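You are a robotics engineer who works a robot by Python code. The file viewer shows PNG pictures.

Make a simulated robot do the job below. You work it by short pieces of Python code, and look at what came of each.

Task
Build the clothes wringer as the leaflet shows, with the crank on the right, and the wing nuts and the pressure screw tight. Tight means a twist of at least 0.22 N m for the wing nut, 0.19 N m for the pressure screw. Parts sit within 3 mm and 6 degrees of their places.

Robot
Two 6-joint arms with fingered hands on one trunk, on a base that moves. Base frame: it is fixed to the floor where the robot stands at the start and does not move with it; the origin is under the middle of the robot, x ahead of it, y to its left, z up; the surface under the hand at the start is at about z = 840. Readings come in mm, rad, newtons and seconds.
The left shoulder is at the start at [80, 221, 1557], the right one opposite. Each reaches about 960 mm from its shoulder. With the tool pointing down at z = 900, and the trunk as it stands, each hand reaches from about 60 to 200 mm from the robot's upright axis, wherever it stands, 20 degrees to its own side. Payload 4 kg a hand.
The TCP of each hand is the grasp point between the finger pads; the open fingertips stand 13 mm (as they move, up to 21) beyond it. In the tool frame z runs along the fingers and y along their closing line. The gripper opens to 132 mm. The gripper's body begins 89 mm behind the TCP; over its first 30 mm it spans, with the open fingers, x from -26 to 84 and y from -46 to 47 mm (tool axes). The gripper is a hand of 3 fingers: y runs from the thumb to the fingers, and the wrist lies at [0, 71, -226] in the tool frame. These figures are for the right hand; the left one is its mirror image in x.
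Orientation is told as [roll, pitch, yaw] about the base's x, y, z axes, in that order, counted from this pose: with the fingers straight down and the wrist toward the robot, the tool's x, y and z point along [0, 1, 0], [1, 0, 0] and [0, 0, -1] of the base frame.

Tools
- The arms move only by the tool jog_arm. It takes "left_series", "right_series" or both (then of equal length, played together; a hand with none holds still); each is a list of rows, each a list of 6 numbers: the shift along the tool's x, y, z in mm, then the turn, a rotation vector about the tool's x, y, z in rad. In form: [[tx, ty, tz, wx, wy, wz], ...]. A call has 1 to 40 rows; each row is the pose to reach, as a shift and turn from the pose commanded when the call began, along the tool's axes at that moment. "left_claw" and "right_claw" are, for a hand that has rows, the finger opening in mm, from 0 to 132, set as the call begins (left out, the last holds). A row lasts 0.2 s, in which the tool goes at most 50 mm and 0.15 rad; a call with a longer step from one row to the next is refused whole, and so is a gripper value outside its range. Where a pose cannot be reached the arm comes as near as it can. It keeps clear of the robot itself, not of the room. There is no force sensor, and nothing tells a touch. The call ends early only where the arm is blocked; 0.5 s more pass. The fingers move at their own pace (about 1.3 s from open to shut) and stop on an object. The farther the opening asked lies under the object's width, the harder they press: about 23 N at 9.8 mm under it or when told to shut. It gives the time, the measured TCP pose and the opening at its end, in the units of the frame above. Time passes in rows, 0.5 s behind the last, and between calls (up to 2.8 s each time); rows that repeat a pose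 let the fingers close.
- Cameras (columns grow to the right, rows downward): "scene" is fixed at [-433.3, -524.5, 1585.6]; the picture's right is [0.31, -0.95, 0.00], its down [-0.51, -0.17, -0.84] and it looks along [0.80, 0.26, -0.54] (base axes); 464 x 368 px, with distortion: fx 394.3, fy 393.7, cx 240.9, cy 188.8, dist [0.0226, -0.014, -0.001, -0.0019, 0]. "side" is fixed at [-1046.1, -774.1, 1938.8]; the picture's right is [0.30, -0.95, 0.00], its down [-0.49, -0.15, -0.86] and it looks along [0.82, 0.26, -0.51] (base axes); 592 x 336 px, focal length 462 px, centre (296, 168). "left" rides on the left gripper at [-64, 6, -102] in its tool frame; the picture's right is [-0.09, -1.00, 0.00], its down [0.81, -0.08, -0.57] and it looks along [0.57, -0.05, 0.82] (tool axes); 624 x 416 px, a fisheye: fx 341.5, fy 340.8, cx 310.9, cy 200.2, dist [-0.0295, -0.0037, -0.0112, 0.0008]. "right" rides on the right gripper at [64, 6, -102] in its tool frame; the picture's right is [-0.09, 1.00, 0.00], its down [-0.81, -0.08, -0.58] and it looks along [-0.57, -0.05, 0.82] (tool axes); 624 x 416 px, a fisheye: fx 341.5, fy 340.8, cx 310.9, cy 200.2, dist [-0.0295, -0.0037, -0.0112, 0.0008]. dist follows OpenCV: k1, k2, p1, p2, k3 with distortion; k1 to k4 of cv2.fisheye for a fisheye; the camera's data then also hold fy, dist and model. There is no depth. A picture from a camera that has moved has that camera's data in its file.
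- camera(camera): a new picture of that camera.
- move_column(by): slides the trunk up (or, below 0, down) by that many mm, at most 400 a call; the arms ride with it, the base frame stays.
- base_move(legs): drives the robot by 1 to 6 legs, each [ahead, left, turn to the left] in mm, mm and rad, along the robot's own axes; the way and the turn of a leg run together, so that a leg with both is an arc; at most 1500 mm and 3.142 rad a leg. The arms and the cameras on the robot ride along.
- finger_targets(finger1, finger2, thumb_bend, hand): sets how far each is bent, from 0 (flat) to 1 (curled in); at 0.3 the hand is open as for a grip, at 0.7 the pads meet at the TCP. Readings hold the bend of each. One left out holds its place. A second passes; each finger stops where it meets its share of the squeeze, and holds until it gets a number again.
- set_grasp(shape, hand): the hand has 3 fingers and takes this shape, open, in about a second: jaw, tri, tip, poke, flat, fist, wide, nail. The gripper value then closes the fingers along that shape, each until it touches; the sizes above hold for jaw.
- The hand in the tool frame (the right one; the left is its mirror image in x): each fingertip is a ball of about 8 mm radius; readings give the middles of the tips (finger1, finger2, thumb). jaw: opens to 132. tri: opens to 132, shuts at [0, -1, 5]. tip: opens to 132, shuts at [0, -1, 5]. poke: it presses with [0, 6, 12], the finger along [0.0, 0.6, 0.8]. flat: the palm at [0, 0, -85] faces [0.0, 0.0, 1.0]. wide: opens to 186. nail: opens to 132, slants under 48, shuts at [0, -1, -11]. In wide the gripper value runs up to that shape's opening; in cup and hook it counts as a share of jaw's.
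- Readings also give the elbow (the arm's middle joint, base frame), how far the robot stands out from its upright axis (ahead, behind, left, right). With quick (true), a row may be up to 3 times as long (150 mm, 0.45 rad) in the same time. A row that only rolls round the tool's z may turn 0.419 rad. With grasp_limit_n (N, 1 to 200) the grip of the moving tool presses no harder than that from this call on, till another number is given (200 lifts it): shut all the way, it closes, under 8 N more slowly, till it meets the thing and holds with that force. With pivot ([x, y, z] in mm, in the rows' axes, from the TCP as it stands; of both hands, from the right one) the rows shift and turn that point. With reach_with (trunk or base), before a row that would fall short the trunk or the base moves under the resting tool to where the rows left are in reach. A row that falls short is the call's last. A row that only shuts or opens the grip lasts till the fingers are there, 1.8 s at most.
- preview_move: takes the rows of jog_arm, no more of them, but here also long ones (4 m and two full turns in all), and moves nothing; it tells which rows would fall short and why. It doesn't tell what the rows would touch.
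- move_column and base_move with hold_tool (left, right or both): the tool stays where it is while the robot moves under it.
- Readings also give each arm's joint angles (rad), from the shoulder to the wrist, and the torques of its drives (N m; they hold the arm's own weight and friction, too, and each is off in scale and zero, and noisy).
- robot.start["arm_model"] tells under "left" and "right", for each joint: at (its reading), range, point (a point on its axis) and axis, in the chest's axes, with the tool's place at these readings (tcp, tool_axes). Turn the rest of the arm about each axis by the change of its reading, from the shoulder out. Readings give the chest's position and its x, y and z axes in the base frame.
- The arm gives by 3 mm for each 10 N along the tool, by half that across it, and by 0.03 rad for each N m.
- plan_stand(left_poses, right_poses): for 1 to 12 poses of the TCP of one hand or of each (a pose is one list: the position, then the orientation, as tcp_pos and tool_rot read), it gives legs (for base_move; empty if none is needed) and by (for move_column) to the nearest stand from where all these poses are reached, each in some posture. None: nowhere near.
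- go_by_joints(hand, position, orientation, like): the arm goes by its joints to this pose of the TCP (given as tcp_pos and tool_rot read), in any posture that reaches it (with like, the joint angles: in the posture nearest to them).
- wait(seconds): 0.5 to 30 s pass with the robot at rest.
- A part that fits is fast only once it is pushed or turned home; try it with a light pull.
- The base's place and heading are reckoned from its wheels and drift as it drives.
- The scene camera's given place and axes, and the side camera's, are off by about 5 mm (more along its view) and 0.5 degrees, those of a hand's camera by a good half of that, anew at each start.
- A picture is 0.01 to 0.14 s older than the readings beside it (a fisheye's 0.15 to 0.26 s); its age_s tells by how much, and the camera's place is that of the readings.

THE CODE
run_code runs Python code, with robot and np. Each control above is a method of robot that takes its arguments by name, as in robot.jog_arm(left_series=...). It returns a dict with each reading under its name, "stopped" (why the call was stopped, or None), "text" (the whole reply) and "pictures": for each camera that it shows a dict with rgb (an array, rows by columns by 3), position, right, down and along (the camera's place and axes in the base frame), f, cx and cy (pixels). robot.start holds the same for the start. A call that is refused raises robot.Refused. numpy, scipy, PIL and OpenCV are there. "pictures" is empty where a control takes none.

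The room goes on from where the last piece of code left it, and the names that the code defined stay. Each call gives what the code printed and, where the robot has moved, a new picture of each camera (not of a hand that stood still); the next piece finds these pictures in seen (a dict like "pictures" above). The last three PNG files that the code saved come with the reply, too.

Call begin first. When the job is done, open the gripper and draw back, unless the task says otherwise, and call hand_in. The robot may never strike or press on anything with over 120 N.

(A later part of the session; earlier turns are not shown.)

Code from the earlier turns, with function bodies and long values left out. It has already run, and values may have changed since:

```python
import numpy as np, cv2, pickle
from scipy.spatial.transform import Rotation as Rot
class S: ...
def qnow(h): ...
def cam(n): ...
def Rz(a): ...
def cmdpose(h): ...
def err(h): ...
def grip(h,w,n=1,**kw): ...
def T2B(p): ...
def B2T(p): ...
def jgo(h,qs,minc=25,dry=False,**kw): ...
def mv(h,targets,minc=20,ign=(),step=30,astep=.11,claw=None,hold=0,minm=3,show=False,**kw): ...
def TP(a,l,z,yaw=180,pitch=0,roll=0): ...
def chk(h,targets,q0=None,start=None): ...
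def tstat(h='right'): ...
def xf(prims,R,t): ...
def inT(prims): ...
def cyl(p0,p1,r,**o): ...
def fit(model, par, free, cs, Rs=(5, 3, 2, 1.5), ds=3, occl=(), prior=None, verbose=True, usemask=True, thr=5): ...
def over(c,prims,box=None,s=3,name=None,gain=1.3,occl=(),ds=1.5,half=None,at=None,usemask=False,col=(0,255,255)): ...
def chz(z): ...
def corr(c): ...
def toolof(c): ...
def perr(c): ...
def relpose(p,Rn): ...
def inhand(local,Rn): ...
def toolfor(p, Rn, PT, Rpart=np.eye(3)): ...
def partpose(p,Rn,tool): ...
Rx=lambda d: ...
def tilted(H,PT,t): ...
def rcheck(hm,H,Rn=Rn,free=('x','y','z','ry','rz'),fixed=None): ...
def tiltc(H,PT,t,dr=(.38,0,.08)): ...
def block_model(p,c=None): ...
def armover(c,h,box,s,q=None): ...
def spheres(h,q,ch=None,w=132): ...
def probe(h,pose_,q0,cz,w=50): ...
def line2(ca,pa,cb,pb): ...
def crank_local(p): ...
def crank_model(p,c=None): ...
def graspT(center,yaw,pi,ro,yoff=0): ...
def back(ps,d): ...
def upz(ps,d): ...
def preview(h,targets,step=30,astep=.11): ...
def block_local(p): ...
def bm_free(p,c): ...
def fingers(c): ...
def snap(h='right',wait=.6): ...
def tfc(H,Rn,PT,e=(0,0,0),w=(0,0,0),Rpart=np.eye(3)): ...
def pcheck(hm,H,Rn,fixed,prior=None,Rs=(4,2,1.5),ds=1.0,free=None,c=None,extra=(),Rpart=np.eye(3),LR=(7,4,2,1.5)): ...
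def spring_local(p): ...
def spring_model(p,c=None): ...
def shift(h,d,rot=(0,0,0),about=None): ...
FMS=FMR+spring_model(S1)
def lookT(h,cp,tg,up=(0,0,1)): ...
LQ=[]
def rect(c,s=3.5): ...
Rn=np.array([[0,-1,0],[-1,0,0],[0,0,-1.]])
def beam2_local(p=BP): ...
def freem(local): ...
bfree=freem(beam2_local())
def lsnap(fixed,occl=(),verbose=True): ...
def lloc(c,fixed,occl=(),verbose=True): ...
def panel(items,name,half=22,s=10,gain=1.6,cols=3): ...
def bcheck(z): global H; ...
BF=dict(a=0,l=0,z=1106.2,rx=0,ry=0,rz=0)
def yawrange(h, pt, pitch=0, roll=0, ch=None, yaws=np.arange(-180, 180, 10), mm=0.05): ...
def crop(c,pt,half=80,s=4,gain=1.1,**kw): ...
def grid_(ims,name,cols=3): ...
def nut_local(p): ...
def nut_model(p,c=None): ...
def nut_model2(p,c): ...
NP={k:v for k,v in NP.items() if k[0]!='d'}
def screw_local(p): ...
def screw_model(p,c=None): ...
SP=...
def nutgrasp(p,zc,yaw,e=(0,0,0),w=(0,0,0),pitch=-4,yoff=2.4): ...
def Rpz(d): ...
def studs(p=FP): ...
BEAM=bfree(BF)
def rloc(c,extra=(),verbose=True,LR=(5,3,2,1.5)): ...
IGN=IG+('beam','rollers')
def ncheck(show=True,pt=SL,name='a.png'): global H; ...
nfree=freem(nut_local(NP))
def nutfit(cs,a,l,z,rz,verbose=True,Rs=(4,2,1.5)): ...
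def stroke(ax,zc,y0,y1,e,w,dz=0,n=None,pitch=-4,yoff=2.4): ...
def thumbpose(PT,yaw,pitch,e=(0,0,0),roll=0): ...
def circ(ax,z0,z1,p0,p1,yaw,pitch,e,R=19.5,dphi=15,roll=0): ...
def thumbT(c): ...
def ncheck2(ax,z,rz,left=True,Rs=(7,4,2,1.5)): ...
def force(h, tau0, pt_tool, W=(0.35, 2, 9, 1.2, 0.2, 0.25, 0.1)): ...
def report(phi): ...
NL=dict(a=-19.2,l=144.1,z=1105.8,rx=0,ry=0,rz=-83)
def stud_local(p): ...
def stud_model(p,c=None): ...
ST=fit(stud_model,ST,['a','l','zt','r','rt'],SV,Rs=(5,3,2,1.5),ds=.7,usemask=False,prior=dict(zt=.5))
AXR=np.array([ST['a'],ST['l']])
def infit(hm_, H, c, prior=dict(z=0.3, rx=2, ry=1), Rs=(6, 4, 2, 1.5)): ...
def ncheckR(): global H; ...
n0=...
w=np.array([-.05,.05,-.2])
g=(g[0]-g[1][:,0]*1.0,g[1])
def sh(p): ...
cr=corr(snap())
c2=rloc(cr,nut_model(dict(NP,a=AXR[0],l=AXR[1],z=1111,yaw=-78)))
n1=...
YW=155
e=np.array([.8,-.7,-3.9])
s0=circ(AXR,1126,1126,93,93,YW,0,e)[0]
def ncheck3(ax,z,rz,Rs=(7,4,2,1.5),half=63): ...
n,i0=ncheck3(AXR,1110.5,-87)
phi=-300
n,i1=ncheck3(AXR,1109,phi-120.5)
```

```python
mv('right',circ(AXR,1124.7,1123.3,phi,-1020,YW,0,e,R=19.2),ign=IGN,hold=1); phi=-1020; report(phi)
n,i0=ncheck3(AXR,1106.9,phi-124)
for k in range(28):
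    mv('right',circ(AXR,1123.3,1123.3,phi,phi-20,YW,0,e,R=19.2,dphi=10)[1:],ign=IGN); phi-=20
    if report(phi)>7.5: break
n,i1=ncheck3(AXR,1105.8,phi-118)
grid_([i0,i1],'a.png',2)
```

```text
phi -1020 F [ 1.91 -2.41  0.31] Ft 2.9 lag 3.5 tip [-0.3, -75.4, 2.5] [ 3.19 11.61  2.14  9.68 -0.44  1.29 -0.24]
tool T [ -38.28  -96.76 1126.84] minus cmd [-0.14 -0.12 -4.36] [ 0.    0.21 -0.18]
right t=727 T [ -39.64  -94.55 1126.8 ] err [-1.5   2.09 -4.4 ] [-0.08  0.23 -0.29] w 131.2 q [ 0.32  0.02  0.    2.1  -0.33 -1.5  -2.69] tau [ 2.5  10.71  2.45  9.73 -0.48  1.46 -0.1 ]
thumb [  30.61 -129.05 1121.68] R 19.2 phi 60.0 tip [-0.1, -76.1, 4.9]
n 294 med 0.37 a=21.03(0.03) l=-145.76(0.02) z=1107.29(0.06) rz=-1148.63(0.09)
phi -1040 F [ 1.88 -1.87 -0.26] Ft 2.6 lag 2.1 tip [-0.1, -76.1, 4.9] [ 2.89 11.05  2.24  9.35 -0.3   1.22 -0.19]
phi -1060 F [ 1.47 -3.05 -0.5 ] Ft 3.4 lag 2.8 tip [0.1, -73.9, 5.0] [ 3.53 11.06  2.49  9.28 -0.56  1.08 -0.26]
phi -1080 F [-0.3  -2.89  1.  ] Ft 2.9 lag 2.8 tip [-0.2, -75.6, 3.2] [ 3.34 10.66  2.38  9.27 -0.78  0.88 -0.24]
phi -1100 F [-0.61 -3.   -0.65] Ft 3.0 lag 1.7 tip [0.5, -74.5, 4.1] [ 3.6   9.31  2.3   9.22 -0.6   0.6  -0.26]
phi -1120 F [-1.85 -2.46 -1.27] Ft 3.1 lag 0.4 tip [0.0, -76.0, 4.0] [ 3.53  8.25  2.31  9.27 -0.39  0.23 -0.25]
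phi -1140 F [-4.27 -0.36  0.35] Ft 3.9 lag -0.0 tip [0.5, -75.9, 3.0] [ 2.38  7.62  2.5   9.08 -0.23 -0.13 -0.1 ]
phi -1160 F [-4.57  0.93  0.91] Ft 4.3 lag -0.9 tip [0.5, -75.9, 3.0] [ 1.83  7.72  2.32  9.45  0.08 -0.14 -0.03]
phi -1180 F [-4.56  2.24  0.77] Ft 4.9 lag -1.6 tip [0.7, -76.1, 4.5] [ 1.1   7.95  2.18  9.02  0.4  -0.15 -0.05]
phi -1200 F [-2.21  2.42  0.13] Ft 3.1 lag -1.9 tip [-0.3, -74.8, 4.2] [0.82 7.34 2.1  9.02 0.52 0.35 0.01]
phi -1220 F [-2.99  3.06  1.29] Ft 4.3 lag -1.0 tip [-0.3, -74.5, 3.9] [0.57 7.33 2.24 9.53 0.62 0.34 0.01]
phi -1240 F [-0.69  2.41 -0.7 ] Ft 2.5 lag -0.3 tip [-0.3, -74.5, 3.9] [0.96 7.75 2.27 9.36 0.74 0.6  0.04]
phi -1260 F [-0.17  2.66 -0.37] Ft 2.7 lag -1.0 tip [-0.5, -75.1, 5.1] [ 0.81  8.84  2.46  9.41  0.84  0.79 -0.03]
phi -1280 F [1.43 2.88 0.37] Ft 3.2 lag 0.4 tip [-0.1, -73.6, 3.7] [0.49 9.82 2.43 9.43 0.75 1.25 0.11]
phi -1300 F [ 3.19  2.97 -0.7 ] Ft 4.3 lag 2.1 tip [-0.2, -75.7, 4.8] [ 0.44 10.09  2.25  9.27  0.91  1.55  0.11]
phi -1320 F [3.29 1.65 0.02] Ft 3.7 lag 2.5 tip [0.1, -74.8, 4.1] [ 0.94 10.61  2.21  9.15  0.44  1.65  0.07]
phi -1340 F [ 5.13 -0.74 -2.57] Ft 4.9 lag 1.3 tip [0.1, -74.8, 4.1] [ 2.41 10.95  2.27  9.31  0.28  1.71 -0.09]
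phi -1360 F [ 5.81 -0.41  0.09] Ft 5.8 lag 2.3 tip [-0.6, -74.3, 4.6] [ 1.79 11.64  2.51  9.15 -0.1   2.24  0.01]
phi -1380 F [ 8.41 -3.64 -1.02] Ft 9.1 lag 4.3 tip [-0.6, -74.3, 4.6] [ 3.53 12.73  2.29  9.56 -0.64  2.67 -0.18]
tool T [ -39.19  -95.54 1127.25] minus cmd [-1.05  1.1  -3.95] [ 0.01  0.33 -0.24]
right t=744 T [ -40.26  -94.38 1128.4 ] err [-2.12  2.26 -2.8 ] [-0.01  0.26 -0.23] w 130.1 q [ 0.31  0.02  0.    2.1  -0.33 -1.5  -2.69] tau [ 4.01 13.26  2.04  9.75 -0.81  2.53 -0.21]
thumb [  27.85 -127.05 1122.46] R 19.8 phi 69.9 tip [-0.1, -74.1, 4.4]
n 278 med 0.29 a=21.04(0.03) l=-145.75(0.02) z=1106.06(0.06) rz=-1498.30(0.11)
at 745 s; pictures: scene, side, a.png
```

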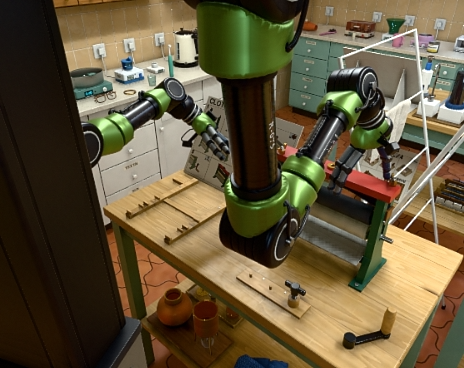

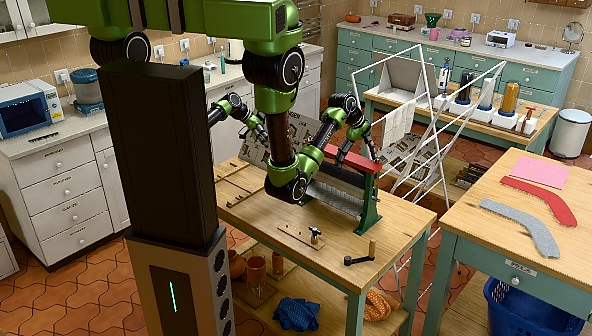

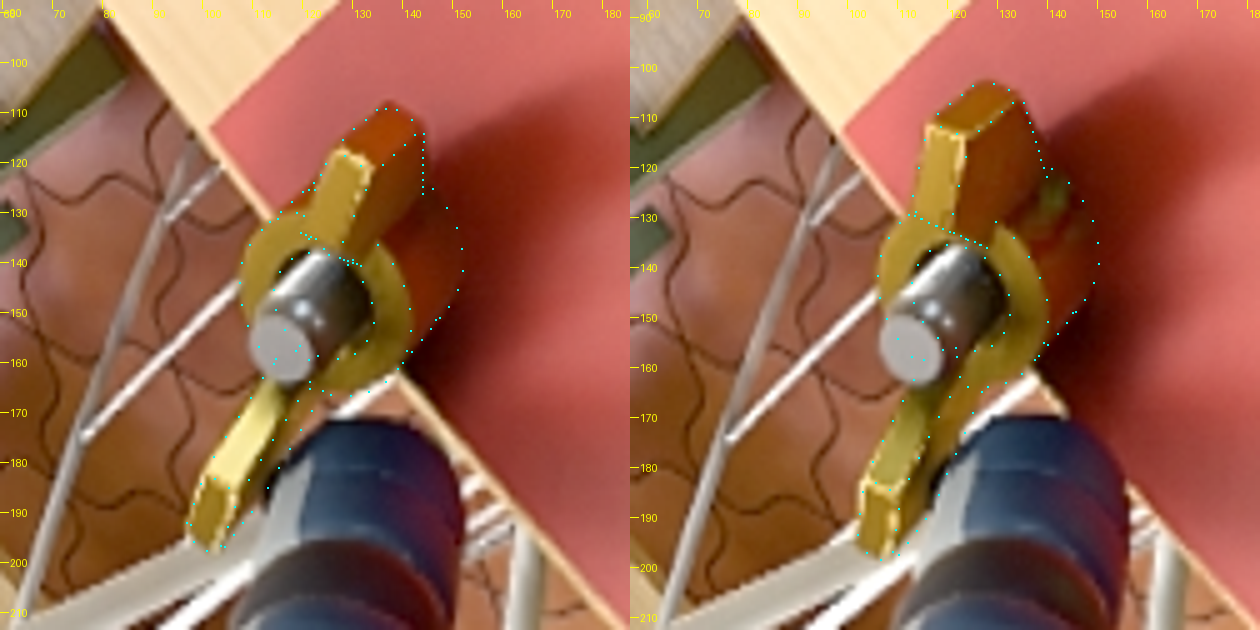

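```python
for k in range(14):
    mv('right',circ(AXR,1123.3,1123.3,phi,phi-10,YW,0,e,R=19.2,dphi=5)[1:],ign=IGN); phi-=10
    Ft=report(phi)
    if Ft>20 or abs(S.r['right_fingertips'][2][1]+75)>7: break
n,i0=ncheck3(AXR,1105.8,phi-120+36,Rs=(10,7,4,2,1.5))
mv('right',circ(AXR,1123.3,1123.3,phi,phi+95,YW,0,e,R=19.4,dphi=10)[1:],ign=IGN); report(phi+95)
mv('right',[shift('right',[0,0,35])],ign=IGN,step=10)
n,i1=ncheck3(AXR,1105.8,n['rz'],Rs=(10,7,4,2,1.5))
grid_([i0,i1],'a.png',2)
```

```text
phi -1390 F [ 6.58 -4.95  2.08] Ft 8.2 lag 4.9 tip [0.1, -75.3, 3.5] [ 3.98 13.73  2.31  9.87 -1.33  2.64 -0.29]
phi -1400 F [ 7.56 -7.18  1.4 ] Ft 10.4 lag 6.3 tip [0.1, -75.3, 3.5] [ 5.25 12.66  2.55 10.53 -1.75  2.77 -0.33]
phi -1410 F [ 6.82 -7.5   1.31] Ft 9.9 lag 5.7 tip [0.1, -75.3, 3.5] [ 5.26 13.35  2.28  9.69 -1.94  2.56 -0.33]
phi -1420 F [ 5.09 -9.32  2.59] Ft 10.5 lag 6.6 tip [0.1, -75.3, 3.5] [ 6.19 13.17  2.36  9.99 -2.51  2.33 -0.49]
phi -1430 F [  6.32 -13.18   0.41] Ft 14.1 lag 7.8 tip [-0.5, -75.5, 5.3] [ 8.11 11.85  2.45  9.44 -3.33  2.33 -0.64]
phi -1440 F [  6.53 -15.41   1.89] Ft 15.4 lag 7.7 tip [0.4, -74.9, 4.4] [ 9.04 11.84  2.53  9.88 -4.08  2.61 -0.71]
phi -1450 F [  5.17 -17.72   2.95] Ft 16.6 lag 8.1 tip [-0.4, -73.3, 3.6] [10.15 12.35  2.15  9.88 -4.82  2.43 -0.82]
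phi -1460 F [  3.54 -19.79   4.44] Ft 17.4 lag 8.9 tip [-0.2, -74.8, 4.1] [11.14 12.54  2.38 10.17 -5.54  2.26 -0.91]
phi -1470 F [ -1.25 -21.16   5.29] Ft 18.9 lag 9.3 tip [0.4, -76.2, 3.3] [11.94 10.85  2.45  9.99 -6.09  1.31 -1.07]
phi -1480 F [ -5.57 -23.67   6.39] Ft 21.7 lag 8.3 tip [0.2, -75.6, 4.3] [13.19  8.9   2.27  9.89 -7.04  0.48 -1.18]
tool T [ -30.91 -115.89 1127.67] minus cmd [ 2.12  9.72 -3.53] [ 0.29 -0.03  2.72]
right t=754 T [ -32.51 -115.32 1128.2 ] err [ 0.52 10.29 -3.  ] [ 0.26 -0.12  2.58] w 131.1 q [ 0.39  0.03  0.    2.09 -0.25 -1.47 -2.79] tau [12.91  8.33  2.1   9.86 -7.12  0.14 -1.12]
thumb [  38.97 -144.72 1123.26] R 18.0 phi 3.0 tip [0.2, -75.6, 4.3]
n 265 med 0.38 a=21.06(0.03) l=-145.74(0.02) z=1105.79(0.06) rz=-1552.37(0.12)
phi -1385 F [-1.73  0.94  2.05] Ft -2.0 lag 1.5 tip [-0.2, -74.2, 4.0] [ 1.41  9.49  2.44  9.62  0.05  0.71 -0.03]
tool T [ -37.01  -98.16 1162.89] minus cmd [-0.39 -0.78 -3.31] [-0.09  0.05 -0.24]
right t=758 T [ -38.54  -98.1  1163.2 ] err [-1.93 -0.72 -3.  ] [-0.06  0.15 -0.29] w 131.1 q [ 0.32  0.07  0.    2.16 -0.33 -1.6  -2.73] tau [ 1.95 10.97  2.15  9.41  0.17  0.75 -0.1 ]
thumb [  30.19 -129.62 1158.89] R 18.5 phi 60.3 tip [-0.2, -74.2, 4.0]
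n 314 med 0.4 a=21.04(0.03) l=-145.80(0.02) z=1105.51(0.09) rz=-1551.81(0.11)
at 758 s; pictures: scene, right, side, a.png
```

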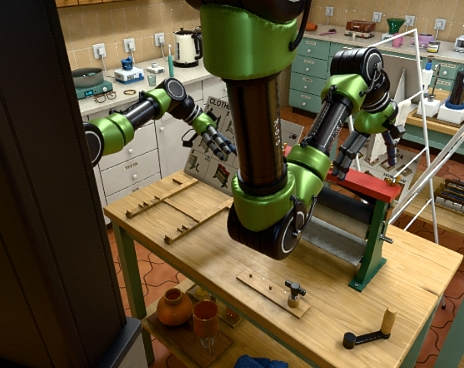

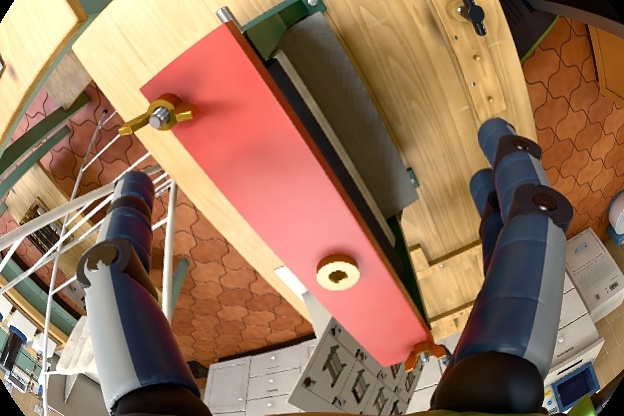

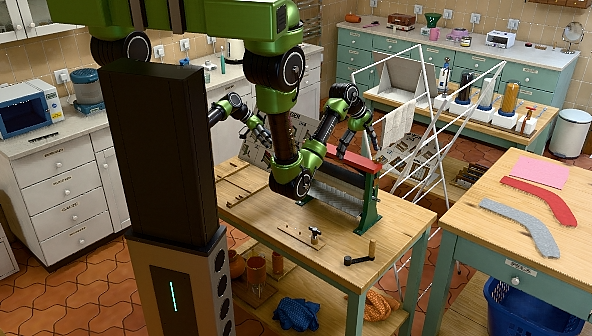

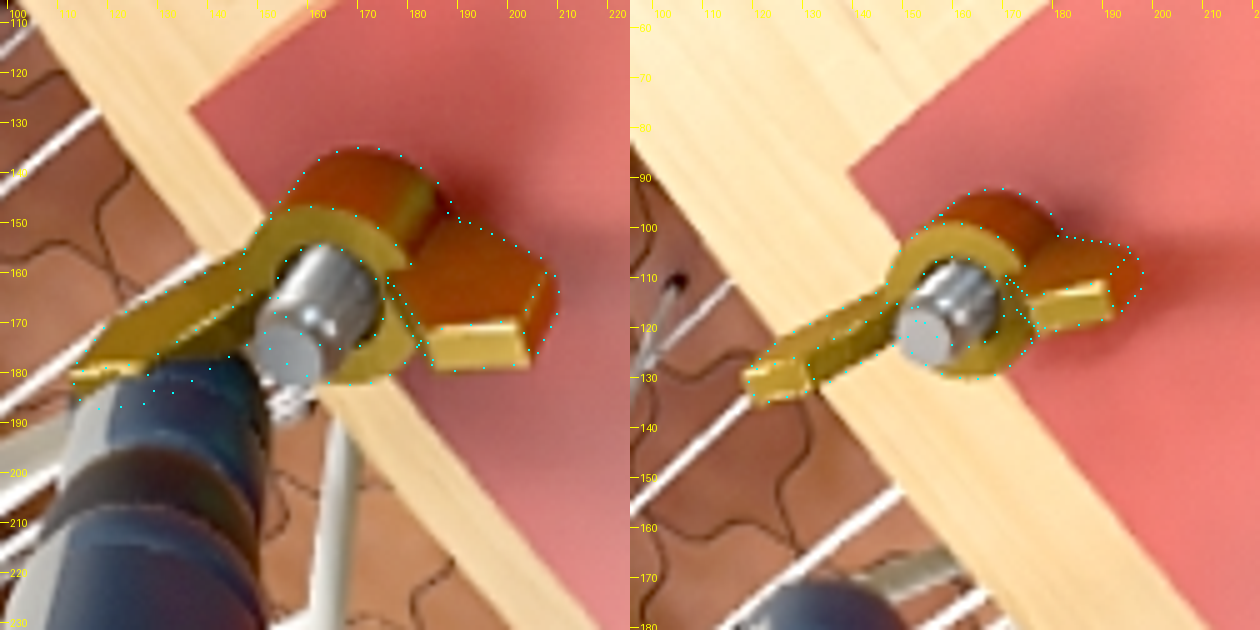

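```python
NR=dict(a=21.04,l=-145.8,z=1105.7,rx=0,ry=0,rz=-112)
S.obs['nutR']=([-1,-168,1106],[43,-123,1129]); IGN=IGN+('nutL','nutR')
mv('right',[TP(-60,-90,1175,155),TP(-130,-60,1150,160,-4)],ign=IGN,claw=40,show=True)
e=np.array([.6,.7,-3.2]); w=np.array([-.15,0.1,-.2])
g=nutgrasp([SP['a'],SP['l']],899.5,180,e,w,yoff=2.2)
path=[TP(-190,-55,1030,168,-4),upz(g,45)]
chk('right',path+[g]); preview('right',path+[g])
mv('right',path,show=True); mv('right',[upz(g,4)],ign=('screw',),step=6)
c=corr(snap()); perr(c); tstat(); print(S.r['right_fingertips'])
s=fit(screw_model,SP,['a','l','z','yaw'],[c],Rs=(6,4,2,1.5),ds=.7,usemask=False,occl=fingers(c),prior=dict(z=.25))
pt,Rt=toolof(c); d=Rt.T@(T2B([s['a'],s['l'],s['z']-8])-pt); print('screw in tool',d)
over(c,screw_model(s),s=4,at=T2B([s['a'],s['l'],895]),half=130,gain=1.5,ds=.7,name='a.png')
```

```text
{'table': 292, 'parts': 403, 'postL': 199, 'postR': 33, 'tray': 206, 'rollers': 64, 'rack': 262, 'screw': 235, 'crank': 273, 'table2': 450, 'beam': 36, 'nutL': 183, 'nutR': 28, 'leaf': 354, 'other': 248, 'lim': 22}
[-190.  -55. 1030.] [ 0.15 -0.41  0.    2.2  -0.28 -1.23 -2.66] lim 24 beam 55
[-222.56  -61.55  951.84] [ 0.2  -0.51  0.    2.03 -0.15 -0.91 -2.89] lim 11 screw 36
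[-222.56  -61.55  906.84] [ 0.2  -0.48  0.    1.88 -0.16 -0.79 -2.86] lim 12 screw 7
every row is in reach
{'table': 97, 'parts': 326, 'postL': 194, 'postR': 66, 'tray': 92, 'rollers': 72, 'rack': 356, 'screw': 36, 'crank': 160, 'table2': 490, 'beam': 55, 'nutL': 178, 'nutR': 81, 'leaf': 335, 'other': 239, 'lim': 11}
tool T [-222.02  -61.37  907.05] minus cmd [ 0.54  0.18 -3.79] [ 0.1  -0.17 -0.19]
right t=765 T [-222.08  -62.43  908.  ] err [ 0.48 -0.88 -2.84] [ 0.14 -0.23 -0.24] w 40.9 q [ 0.21 -0.5   0.    1.9  -0.16 -0.78 -2.86] tau [ 1.9  -0.37  2.25  9.61  0.25  0.78 -0.08]
[[11.4, 28.8, 5.5], [-12.0, 27.7, 4.8], [-0.2, -29.5, 4.2]]
n 382 med 0.45 a=-224.54(0.02) l=-59.98(0.06) z=907.69(0.10) yaw=0.15(0.08)
screw in tool [-1.36  2.04  7.51]
at 765 s; pictures: scene, right, side, a.png
```

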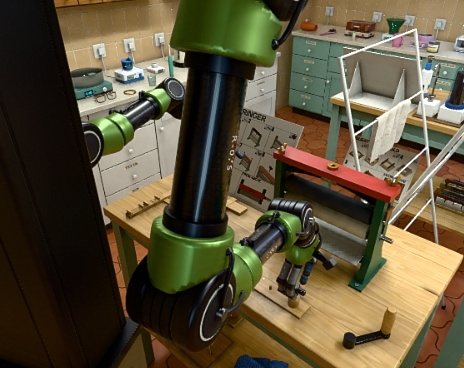

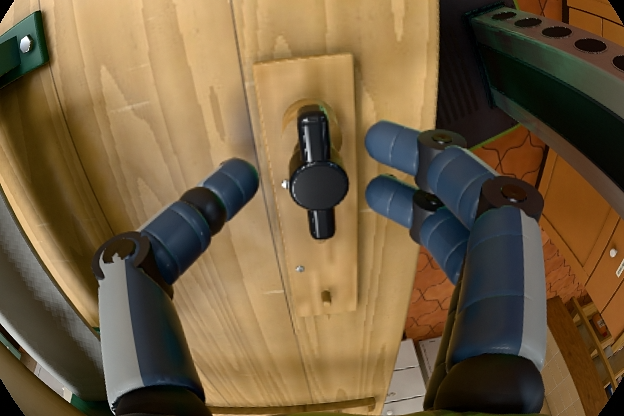

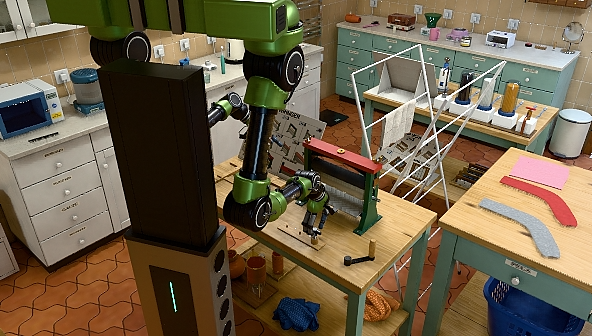

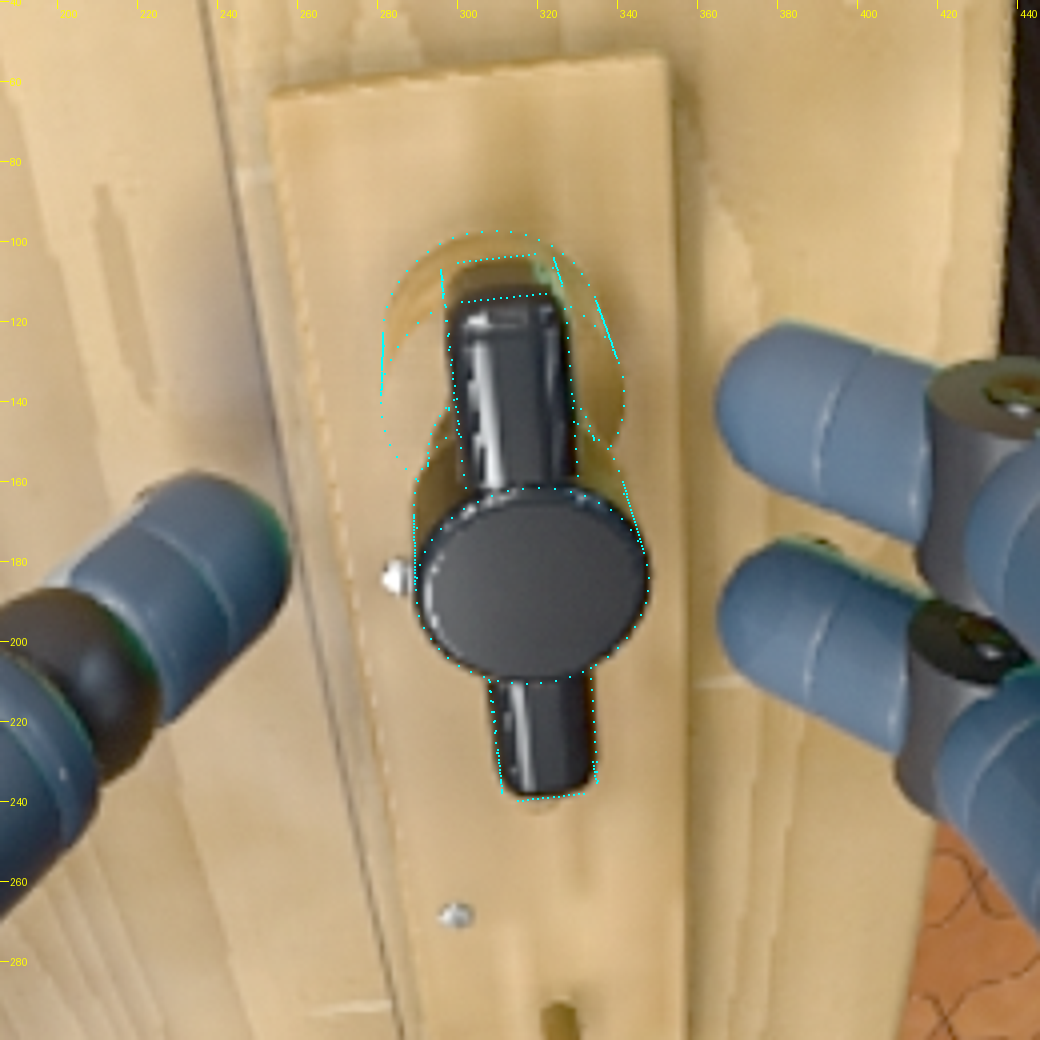

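```python
grip('right',28,2)
mv('right',[shift('right',[0.2,.6,-3.6])],ign=('screw',),step=2)
grip('right',0,4,grasp_limit_n=16); print(S.r['right_fingertips'])
mv('right',[shift('right',[0,0,45])],ign=('screw',),step=4)
c=corr(snap()); tstat(); print(S.r['right_fingertips'])
SP['r']=5.0
hs=inhand(screw_local(SP),Rn)
H=infit(hs,dict(x=0,y=2.4,z=-4,rx=4,ry=0,rz=0),c)
over(c,hs(H,c),(230,80,410,260),s=6,gain=1.6,ds=.7,name='a.png')
cs_=cam('scene'); crop(cs_,[-224,-60,915],40,12).save('b.png')
```

```text
width 29.5 bend [0.62, 0.62, 0.61]
width 13.9 bend [0.66, 0.66, 0.66]
[[12.4, 14.6, 4.8], [-12.3, 15.3, 4.7], [-0.4, -14.3, 2.7]]
right t=772 T [-224.02  -60.22  948.2 ] err [-1.66  0.73 -4.04] [ 0.14 -0.23 -0.24] w 13.9 q [ 0.2  -0.52  0.    2.03 -0.15 -0.89 -2.87] tau [ 1.92 -0.48  2.34 10.14  0.26  0.85 -0.13]
[[12.4, 14.0, 5.0], [-12.3, 15.3, 4.7], [0.0, -13.4, 3.7]]
n 254 med 0.51 x=0.02(0.10) y=3.38(0.03) z=-4.28(0.17) rx=3.96(0.09) ry=-1.42(0.22) rz=-0.92(0.08)
at 772 s; pictures: scene, right, side, a.png, b.png
```

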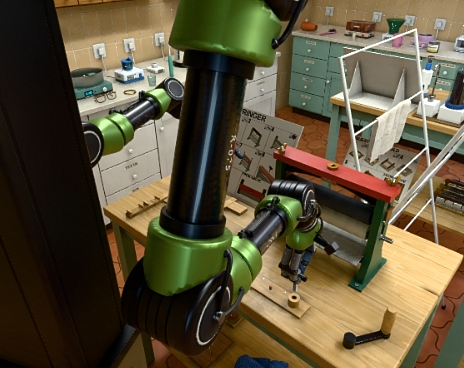

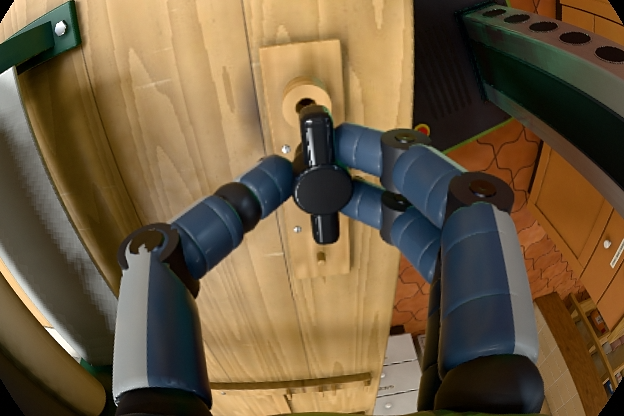

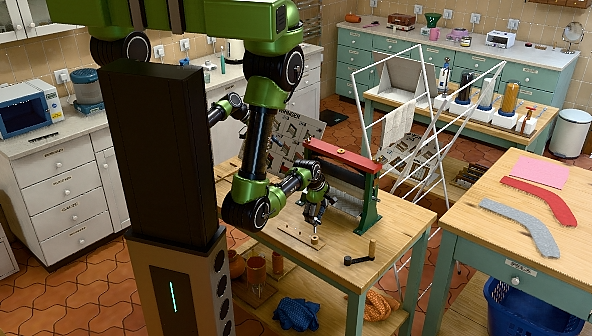

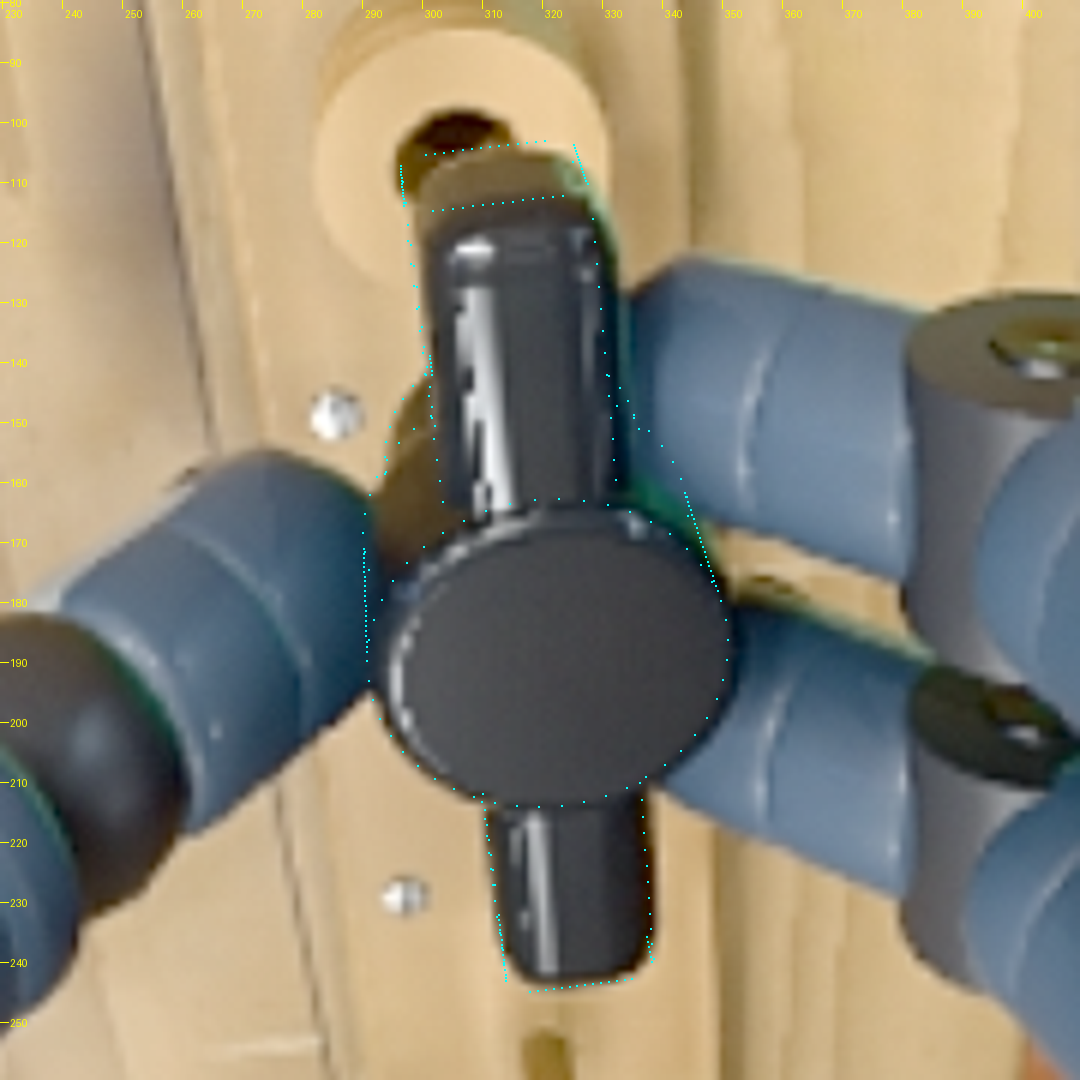

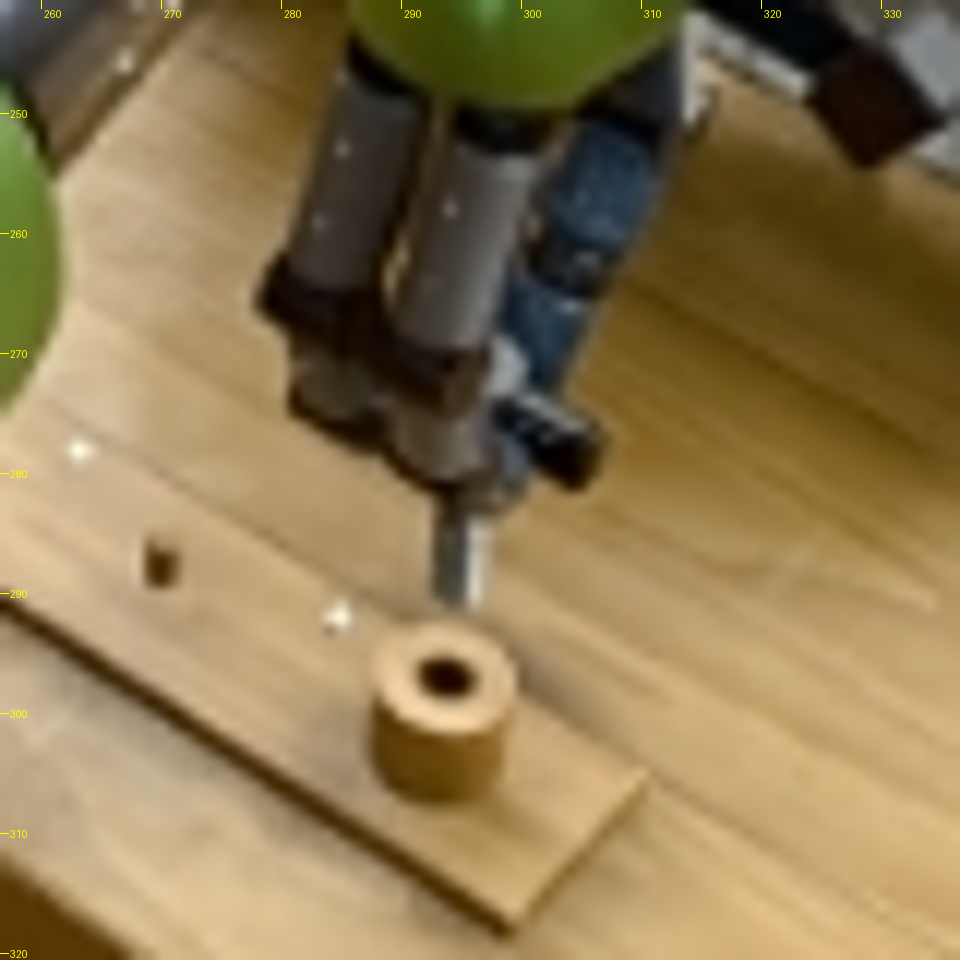

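```python
S.obs['screw']=([-240,-75,839],[-210,-46,869])
SP['L']=61; hs=inhand(screw_local(SP),Rn)
e=np.array([0,-.5,-3.8]); w=np.array([0,-.05,-.2])
tg=tfc(H,Rn,[0,0,1114.2+61+9],e,w,Rpart=Rz(-3))
path=[TP(-200,-50,1030,172,-4),TP(-150,-30,1140,168,-4),TP(-100,-15,1200,170,-4),upz(tg,12)]
chk('right',path+[tg]); preview('right',path+[tg])
mv('right',path,minm=2,show=True); mv('right',[tg],minm=2,step=5)
cr=corr(snap()); H=infit(hs,H,cr,Rs=(4,2,1.5),prior=dict(z=.15,rx=2,ry=1)); c2=rloc(cr,hs(H,cr)); perr(c2); P,Rp=partpose(H,Rn,toolof(c2)); print(P,np.degrees(Rot.from_matrix(Rp).as_rotvec()))
BF.update(a=-.9,l=.8); FMB=FMS+bfree(BF)+nfree(dict(NL,a=-20.1,l=144.9))+nfree(dict(NR,a=20.1,l=-145))
v1=lsnap(FMB); jgo('left',[LQ[3],LQ[4]]); v2=lsnap(FMB)
grid_([over(v,hs(H,c2)+bfree(BF),at=T2B([0,0,1140]),half=50,s=9,gain=1.6,ds=1.5).rotate(180) for v in (v1,v2)],'a.png',2)
```

```text
[-200.  -50. 1030.] [ 0.14 -0.44  0.    2.22 -0.26 -1.21 -2.71] lim 18 screw 95
[-150.  -30. 1140.] [ 0.1  -0.18  0.    2.35 -0.3  -1.61 -2.73] lim 21 beam 73
[-100.  -15. 1200.] [ 0.11  0.06  0.    2.31 -0.28 -1.79 -2.81] lim 18 beam 86
[   3.06    0.2  1195.5 ] [ 0.15  0.29  0.    1.99 -0.21 -1.68 -2.91] lim 9 beam 75
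[   3.06    0.2  1183.5 ] [ 0.15  0.27  0.    1.97 -0.21 -1.64 -2.9 ] lim 9 beam 63
every row is in reach
{'table': 125, 'parts': 328, 'postL': 128, 'postR': 103, 'tray': 109, 'rollers': 89, 'rack': 215, 'screw': 95, 'crank': 182, 'table2': 501, 'beam': 73, 'nutL': 116, 'nutR': 117, 'leaf': 252, 'other': 227, 'lim': 9}
n 261 med 0.58 x=-0.04(0.08) y=3.41(0.03) z=-4.29(0.12) rx=4.75(0.07) ry=-1.50(0.20) rz=-0.27(0.08)
n 119 med 0.24 x=0.88(0.10) y=-0.45(0.12) z=-0.91(0.18) rx=-0.03(0.03) ry=-0.02(0.03) rz=0.02(0.03)
tool T [   4.04   -0.63 1180.16] minus cmd [ 0.98 -0.82 -3.33] [ 0.01  0.03 -0.25]
[   0.96   -0.26 1184.68] [ 0.03 -0.73 -3.69]
n 1425 med 0.37 x=-0.19(0.14) y=-0.38(0.14) z=0.72(0.11) rx=0.07(0.01) ry=0.09(0.03) rz=0.09(0.02)
{'table': 155, 'parts': 145, 'postL': 90, 'postR': 238, 'tray': 111, 'rollers': 92, 'rack': 322, 'screw': 212, 'crank': 321, 'table2': 627, 'beam': 95, 'nutL': 99, 'nutR': 254, 'leaf': 146, 'other': 96, 'lim': 51}
n 1609 med 0.43 x=-0.01(0.19) y=0.01(0.15) z=-1.04(0.21) rx=-0.01(0.01) ry=0.05(0.04) rz=-0.10(0.03)
at 782 s; pictures: scene, right, left, side, a.png
```

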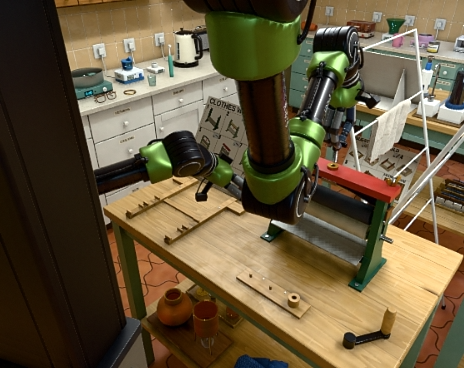

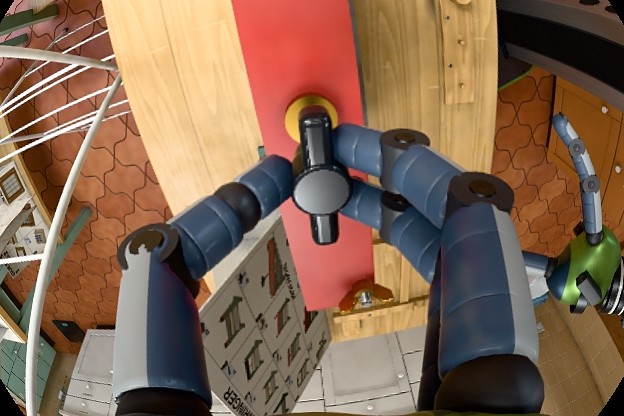

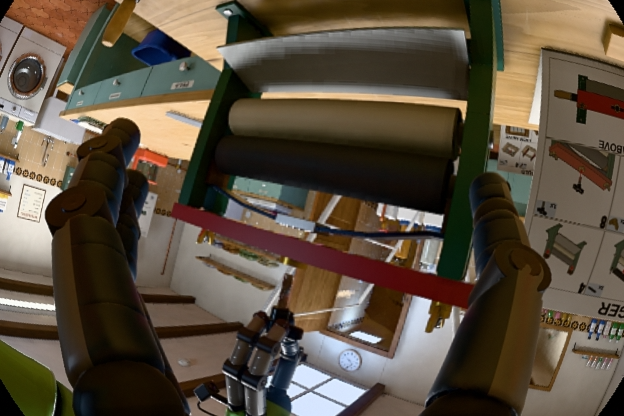

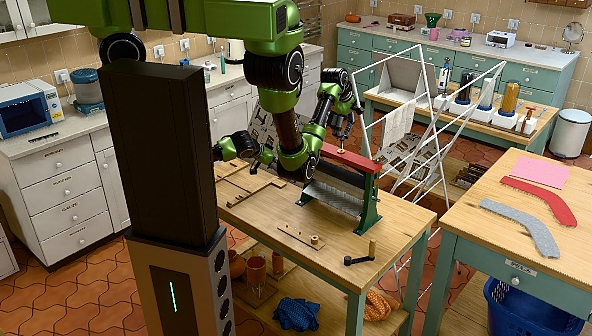

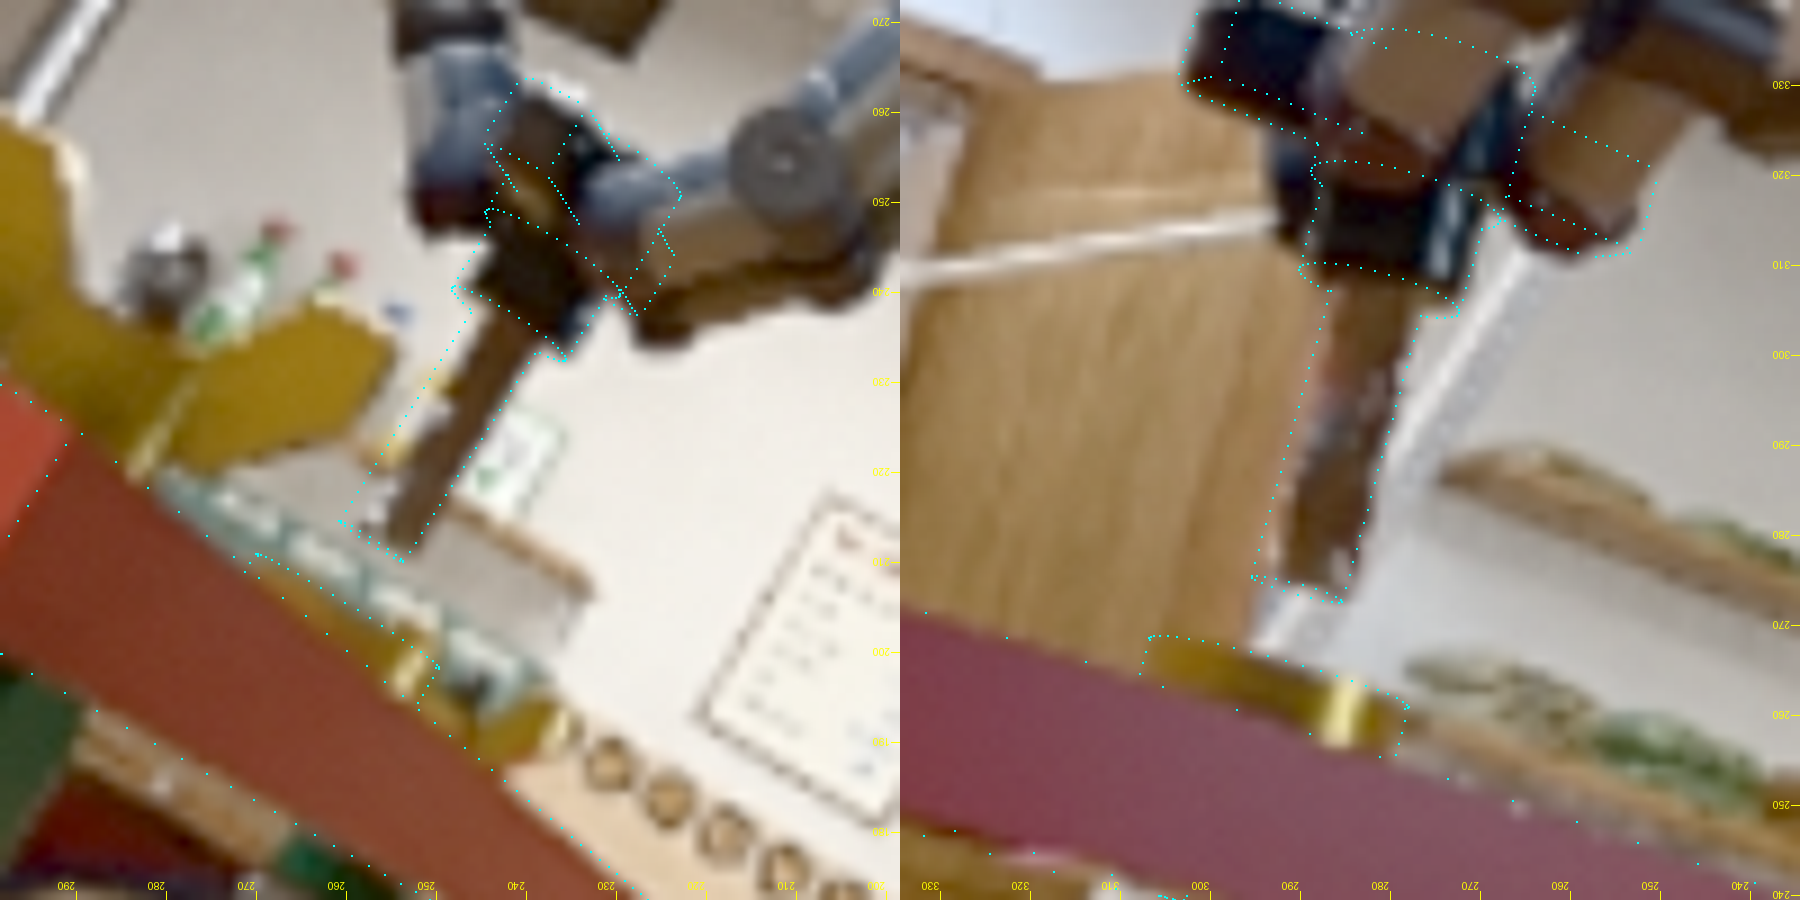

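```python
def shaft_model(p,c=None):
    d=np.array([np.radians(p['ta']),np.radians(p['tl']),1]); t=np.array([p['a'],p['l'],p['z']])
    return inT([cyl(t,t+d*p['n'],p['r'],rims=(0,)),cyl(t+d*p['n'],t+d*(p['n']+9),8.9,rims=(0,))])
def boss_model(p,c=None): return inT([cyl([p['a'],p['l'],1106.2],[p['a'],p['l'],p['z']],14.05,rims=(1,))])
def tipfit(vs,z):
    b=fit(boss_model,dict(a=-.9,l=.8,z=1114.2),['a','l','z'],vs,Rs=(3,2,1.5),ds=.5,usemask=False,occl=bfree(BF)[:1])
    s=fit(shaft_model,dict(a=0,l=.6,z=z,ta=0,tl=0,n=35,r=4.9),['a','l','z','ta','tl','n','r'],vs,Rs=(3,2,1.5),ds=.7,usemask=False,prior=dict(r=.1,ta=.4,tl=.4,n=1),occl=bfree(BF)[:2])
    print('tip-boss',s['a']-b['a'],s['l']-b['l']); return s,b
s,b=tipfit([v1,v2],1124)
tip=P+Rp@[0,0,-61]; print(tip)
```

```text
n 94 med 0.25 a=1.21(0.21) l=-0.29(0.23) z=1114.37(0.11)
n 359 med 0.31 a=0.20(0.14) l=-0.98(0.15) z=1123.86(0.09) ta=-0.01(0.25) tl=0.96(0.27) n=34.52(0.15) r=4.41(0.05)
tip-boss -1.0071961743999318 -0.6915412307851874
[   1.74   -0.25 1123.69]
at 782 s; pictures: none, as the robot has not moved
```

```python
def scheck():
    global H
    cr=corr(snap()); H=infit(hs,H,cr,Rs=(4,2,1.5),prior=dict(z=.15,rx=2,ry=1)); c2=rloc(cr,hs(H,cr),verbose=False); perr(c2); P,Rp=partpose(H,Rn,toolof(c2)); print('top',P,'tip',P+Rp@[0,0,-61],np.degrees(Rot.from_matrix(Rp).as_rotvec())); tstat()
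    v=lsnap(FMB,verbose=False)
    return over(v,xf(hs(H,c2),np.eye(3),Rz(S.TH)@[-.9,.8,0]),at=T2B([0,0,1115]),half=45,s=7,gain=1.8,ds=2.5,occl=bfree(BF)[:2]).rotate(180),P,c2,v
mv('right',[shift('right',[-1.2,.6,-7.5])],ign=IGN,minm=2,step=2)
i0,P,c2,v=scheck()
mv('right',[shift('right',[0,0,-8])],ign=IGN,minm=2,step=1.5)
i1,P,c2,v=scheck()
grid_([i0,i1],'a.png',2)
```

```text
n 253 med 0.51 x=0.07(0.08) y=3.71(0.03) z=-4.23(0.12) rx=5.29(0.07) ry=-1.87(0.20) rz=-0.25(0.08)
tool T [   2.84    0.62 1171.84] minus cmd [ 0.98 -0.18 -4.16] [ 0.13 -0.02 -0.3 ]
top [  -0.55    0.89 1176.31] tip [   0.88    1.39 1115.33] [ 0.51 -1.33 -3.77]
right t=784 T [   0.44    0.69 1172.2 ] err [-1.42 -0.1  -3.8 ] [ 0.09  0.07 -0.21] w 13.9 q [ 0.14  0.24  0.    1.98 -0.21 -1.62 -2.89] tau [ 2.09 13.9   2.65  9.45  0.21  0.84 -0.11]
n 263 med 0.44 x=-0.03(0.08) y=3.54(0.03) z=-4.15(0.12) rx=5.71(0.07) ry=-2.26(0.19) rz=0.87(0.08)
tool T [   3.53   -0.13 1163.89] minus cmd [ 1.66 -0.93 -4.11] [ 0.05 -0.01 -0.24]
top [   0.3     0.23 1168.27] tip [   2.21    0.96 1107.31] [ 0.76 -1.76 -4.83]
right t=787 T [   2.33    1.62 1163.8 ] err [ 0.47  0.82 -4.2 ] [ 0.09  0.07 -0.21] w 13.9 q [ 0.15  0.23  0.    1.97 -0.21 -1.6  -2.89] tau [ 2.08 13.98  2.4   9.57  0.09  0.8  -0.15]
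at 787 s; pictures: scene, right, side, a.png
```

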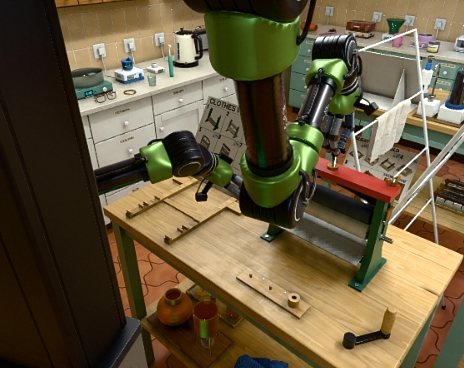

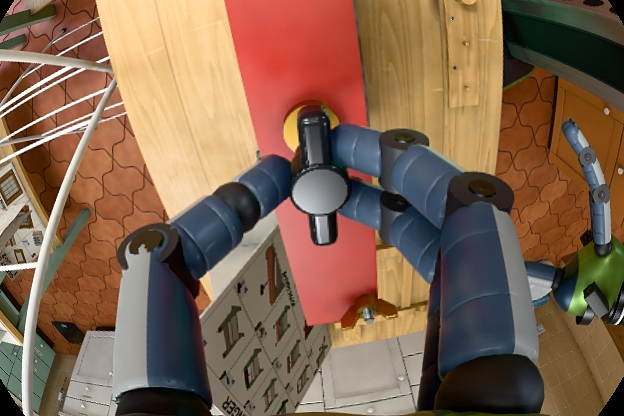

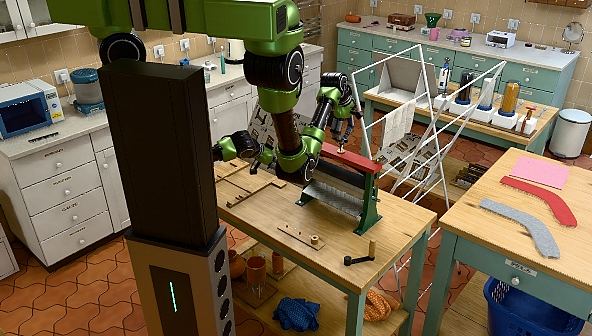

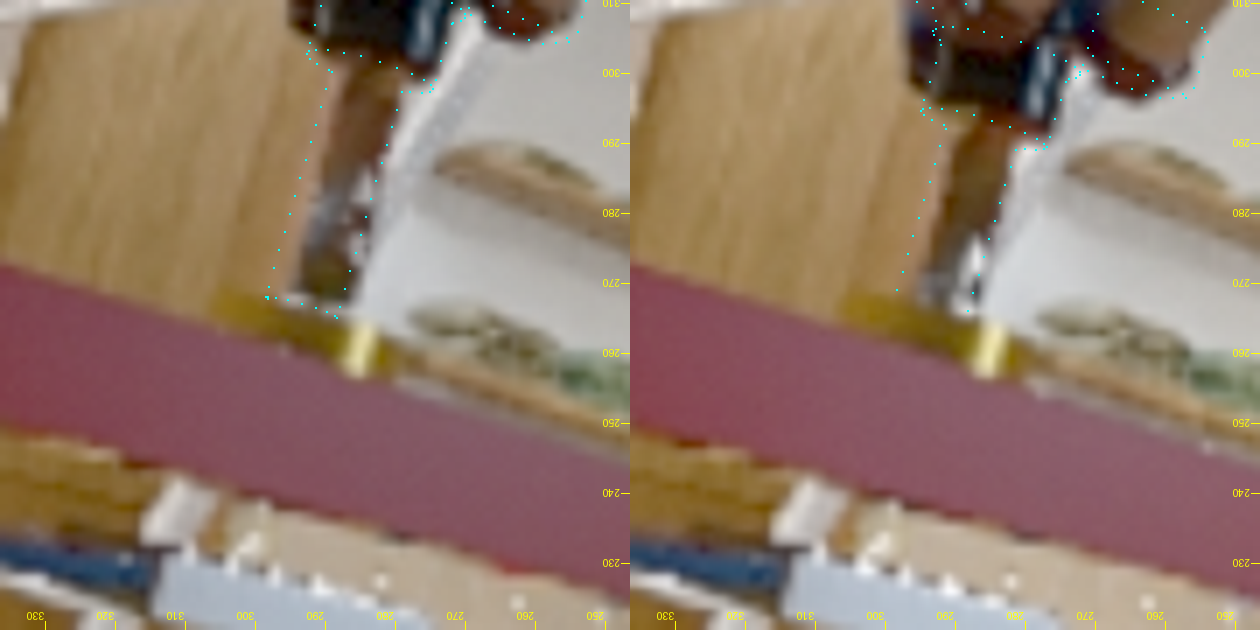

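```python
tau0=np.array(S.r['right_joint torques'])
mv('right',[shift('right',[-.3,0,-12])],ign=IGN,minm=2,step=2); print(force('right',tau0,np.zeros(3)),err('right')[0]@Rz(S.TH))
for k in range(8):
    mv('right',[shift('right',[0,0,-2])],ign=IGN,minm=2,step=1); F=force('right',tau0,np.zeros(3)); print(k,B2T(cmdpose('right')[0]),F,err('right')[0]@Rz(S.TH),S.r['right_joint torques'])
    if F[2]<-3.5: break
i1,P,c2,v=scheck(); i1.save('a.png')
```

```text
[ 0.12  0.43 -0.92] [ 0.85  0.64 -4.3 ]
0 [   1.56    0.8  1154.  ] [ 0.67  0.29 -1.55] [ 0.4 -0.1 -5.8] [2.18, 13.57, 2.53, 9.15, 0.2, 0.86, -0.06]
1 [   1.56    0.8  1152.  ] [ 0.07 -0.18 -1.62] [ 0.27 -0.81 -4.3 ] [2.33, 12.83, 2.39, 9.22, 0.14, 0.72, -0.12]
2 [   1.56    0.8  1150.  ] [-0.42  0.27 -2.07] [-1.57 -0.08 -5.1 ] [2.19, 12.51, 2.36, 9.18, 0.35, 0.6, -0.08]
3 [   1.56    0.8  1148.  ] [-0.44  0.25 -1.42] [-0.66  0.09 -5.  ] [1.99, 12.78, 2.2, 9.12, 0.2, 0.64, -0.09]
4 [   1.56    0.8  1146.  ] [-2.51  1.71  1.1 ] [-0.57  0.13 -3.4 ] [0.87, 12.73, 2.69, 9.78, 0.36, 0.37, 0.05]
5 [   1.56    0.8  1144.  ] [-2.36  2.61 -4.67] [-0.61  0.23 -1.6 ] [0.89, 10.96, 2.39, 8.0, 0.86, 0.07, 0.2]
n 252 med 0.44 x=-0.18(0.07) y=3.79(0.03) z=-4.13(0.11) rx=5.95(0.07) ry=-1.07(0.18) rz=1.02(0.08)
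tool T [   2.75   -0.42 1142.4 ] minus cmd [ 1.19 -1.22 -1.6 ] [ 0.08 -0.14 -0.23]
top [  -0.73    0.1  1146.77] tip [   1.48   -0.42 1085.82] [-0.4  -2.09 -4.94]
right t=794 T [   0.95    1.02 1142.3 ] err [-0.61  0.23 -1.7 ] [ 0.13 -0.11 -0.21] w 13.8 q [ 0.14  0.2   0.    1.94 -0.21 -1.54 -2.88] tau [ 0.64 11.11  2.48  7.95  0.98  0.02  0.17]
at 795 s; pictures: scene, right, side, a.png
```

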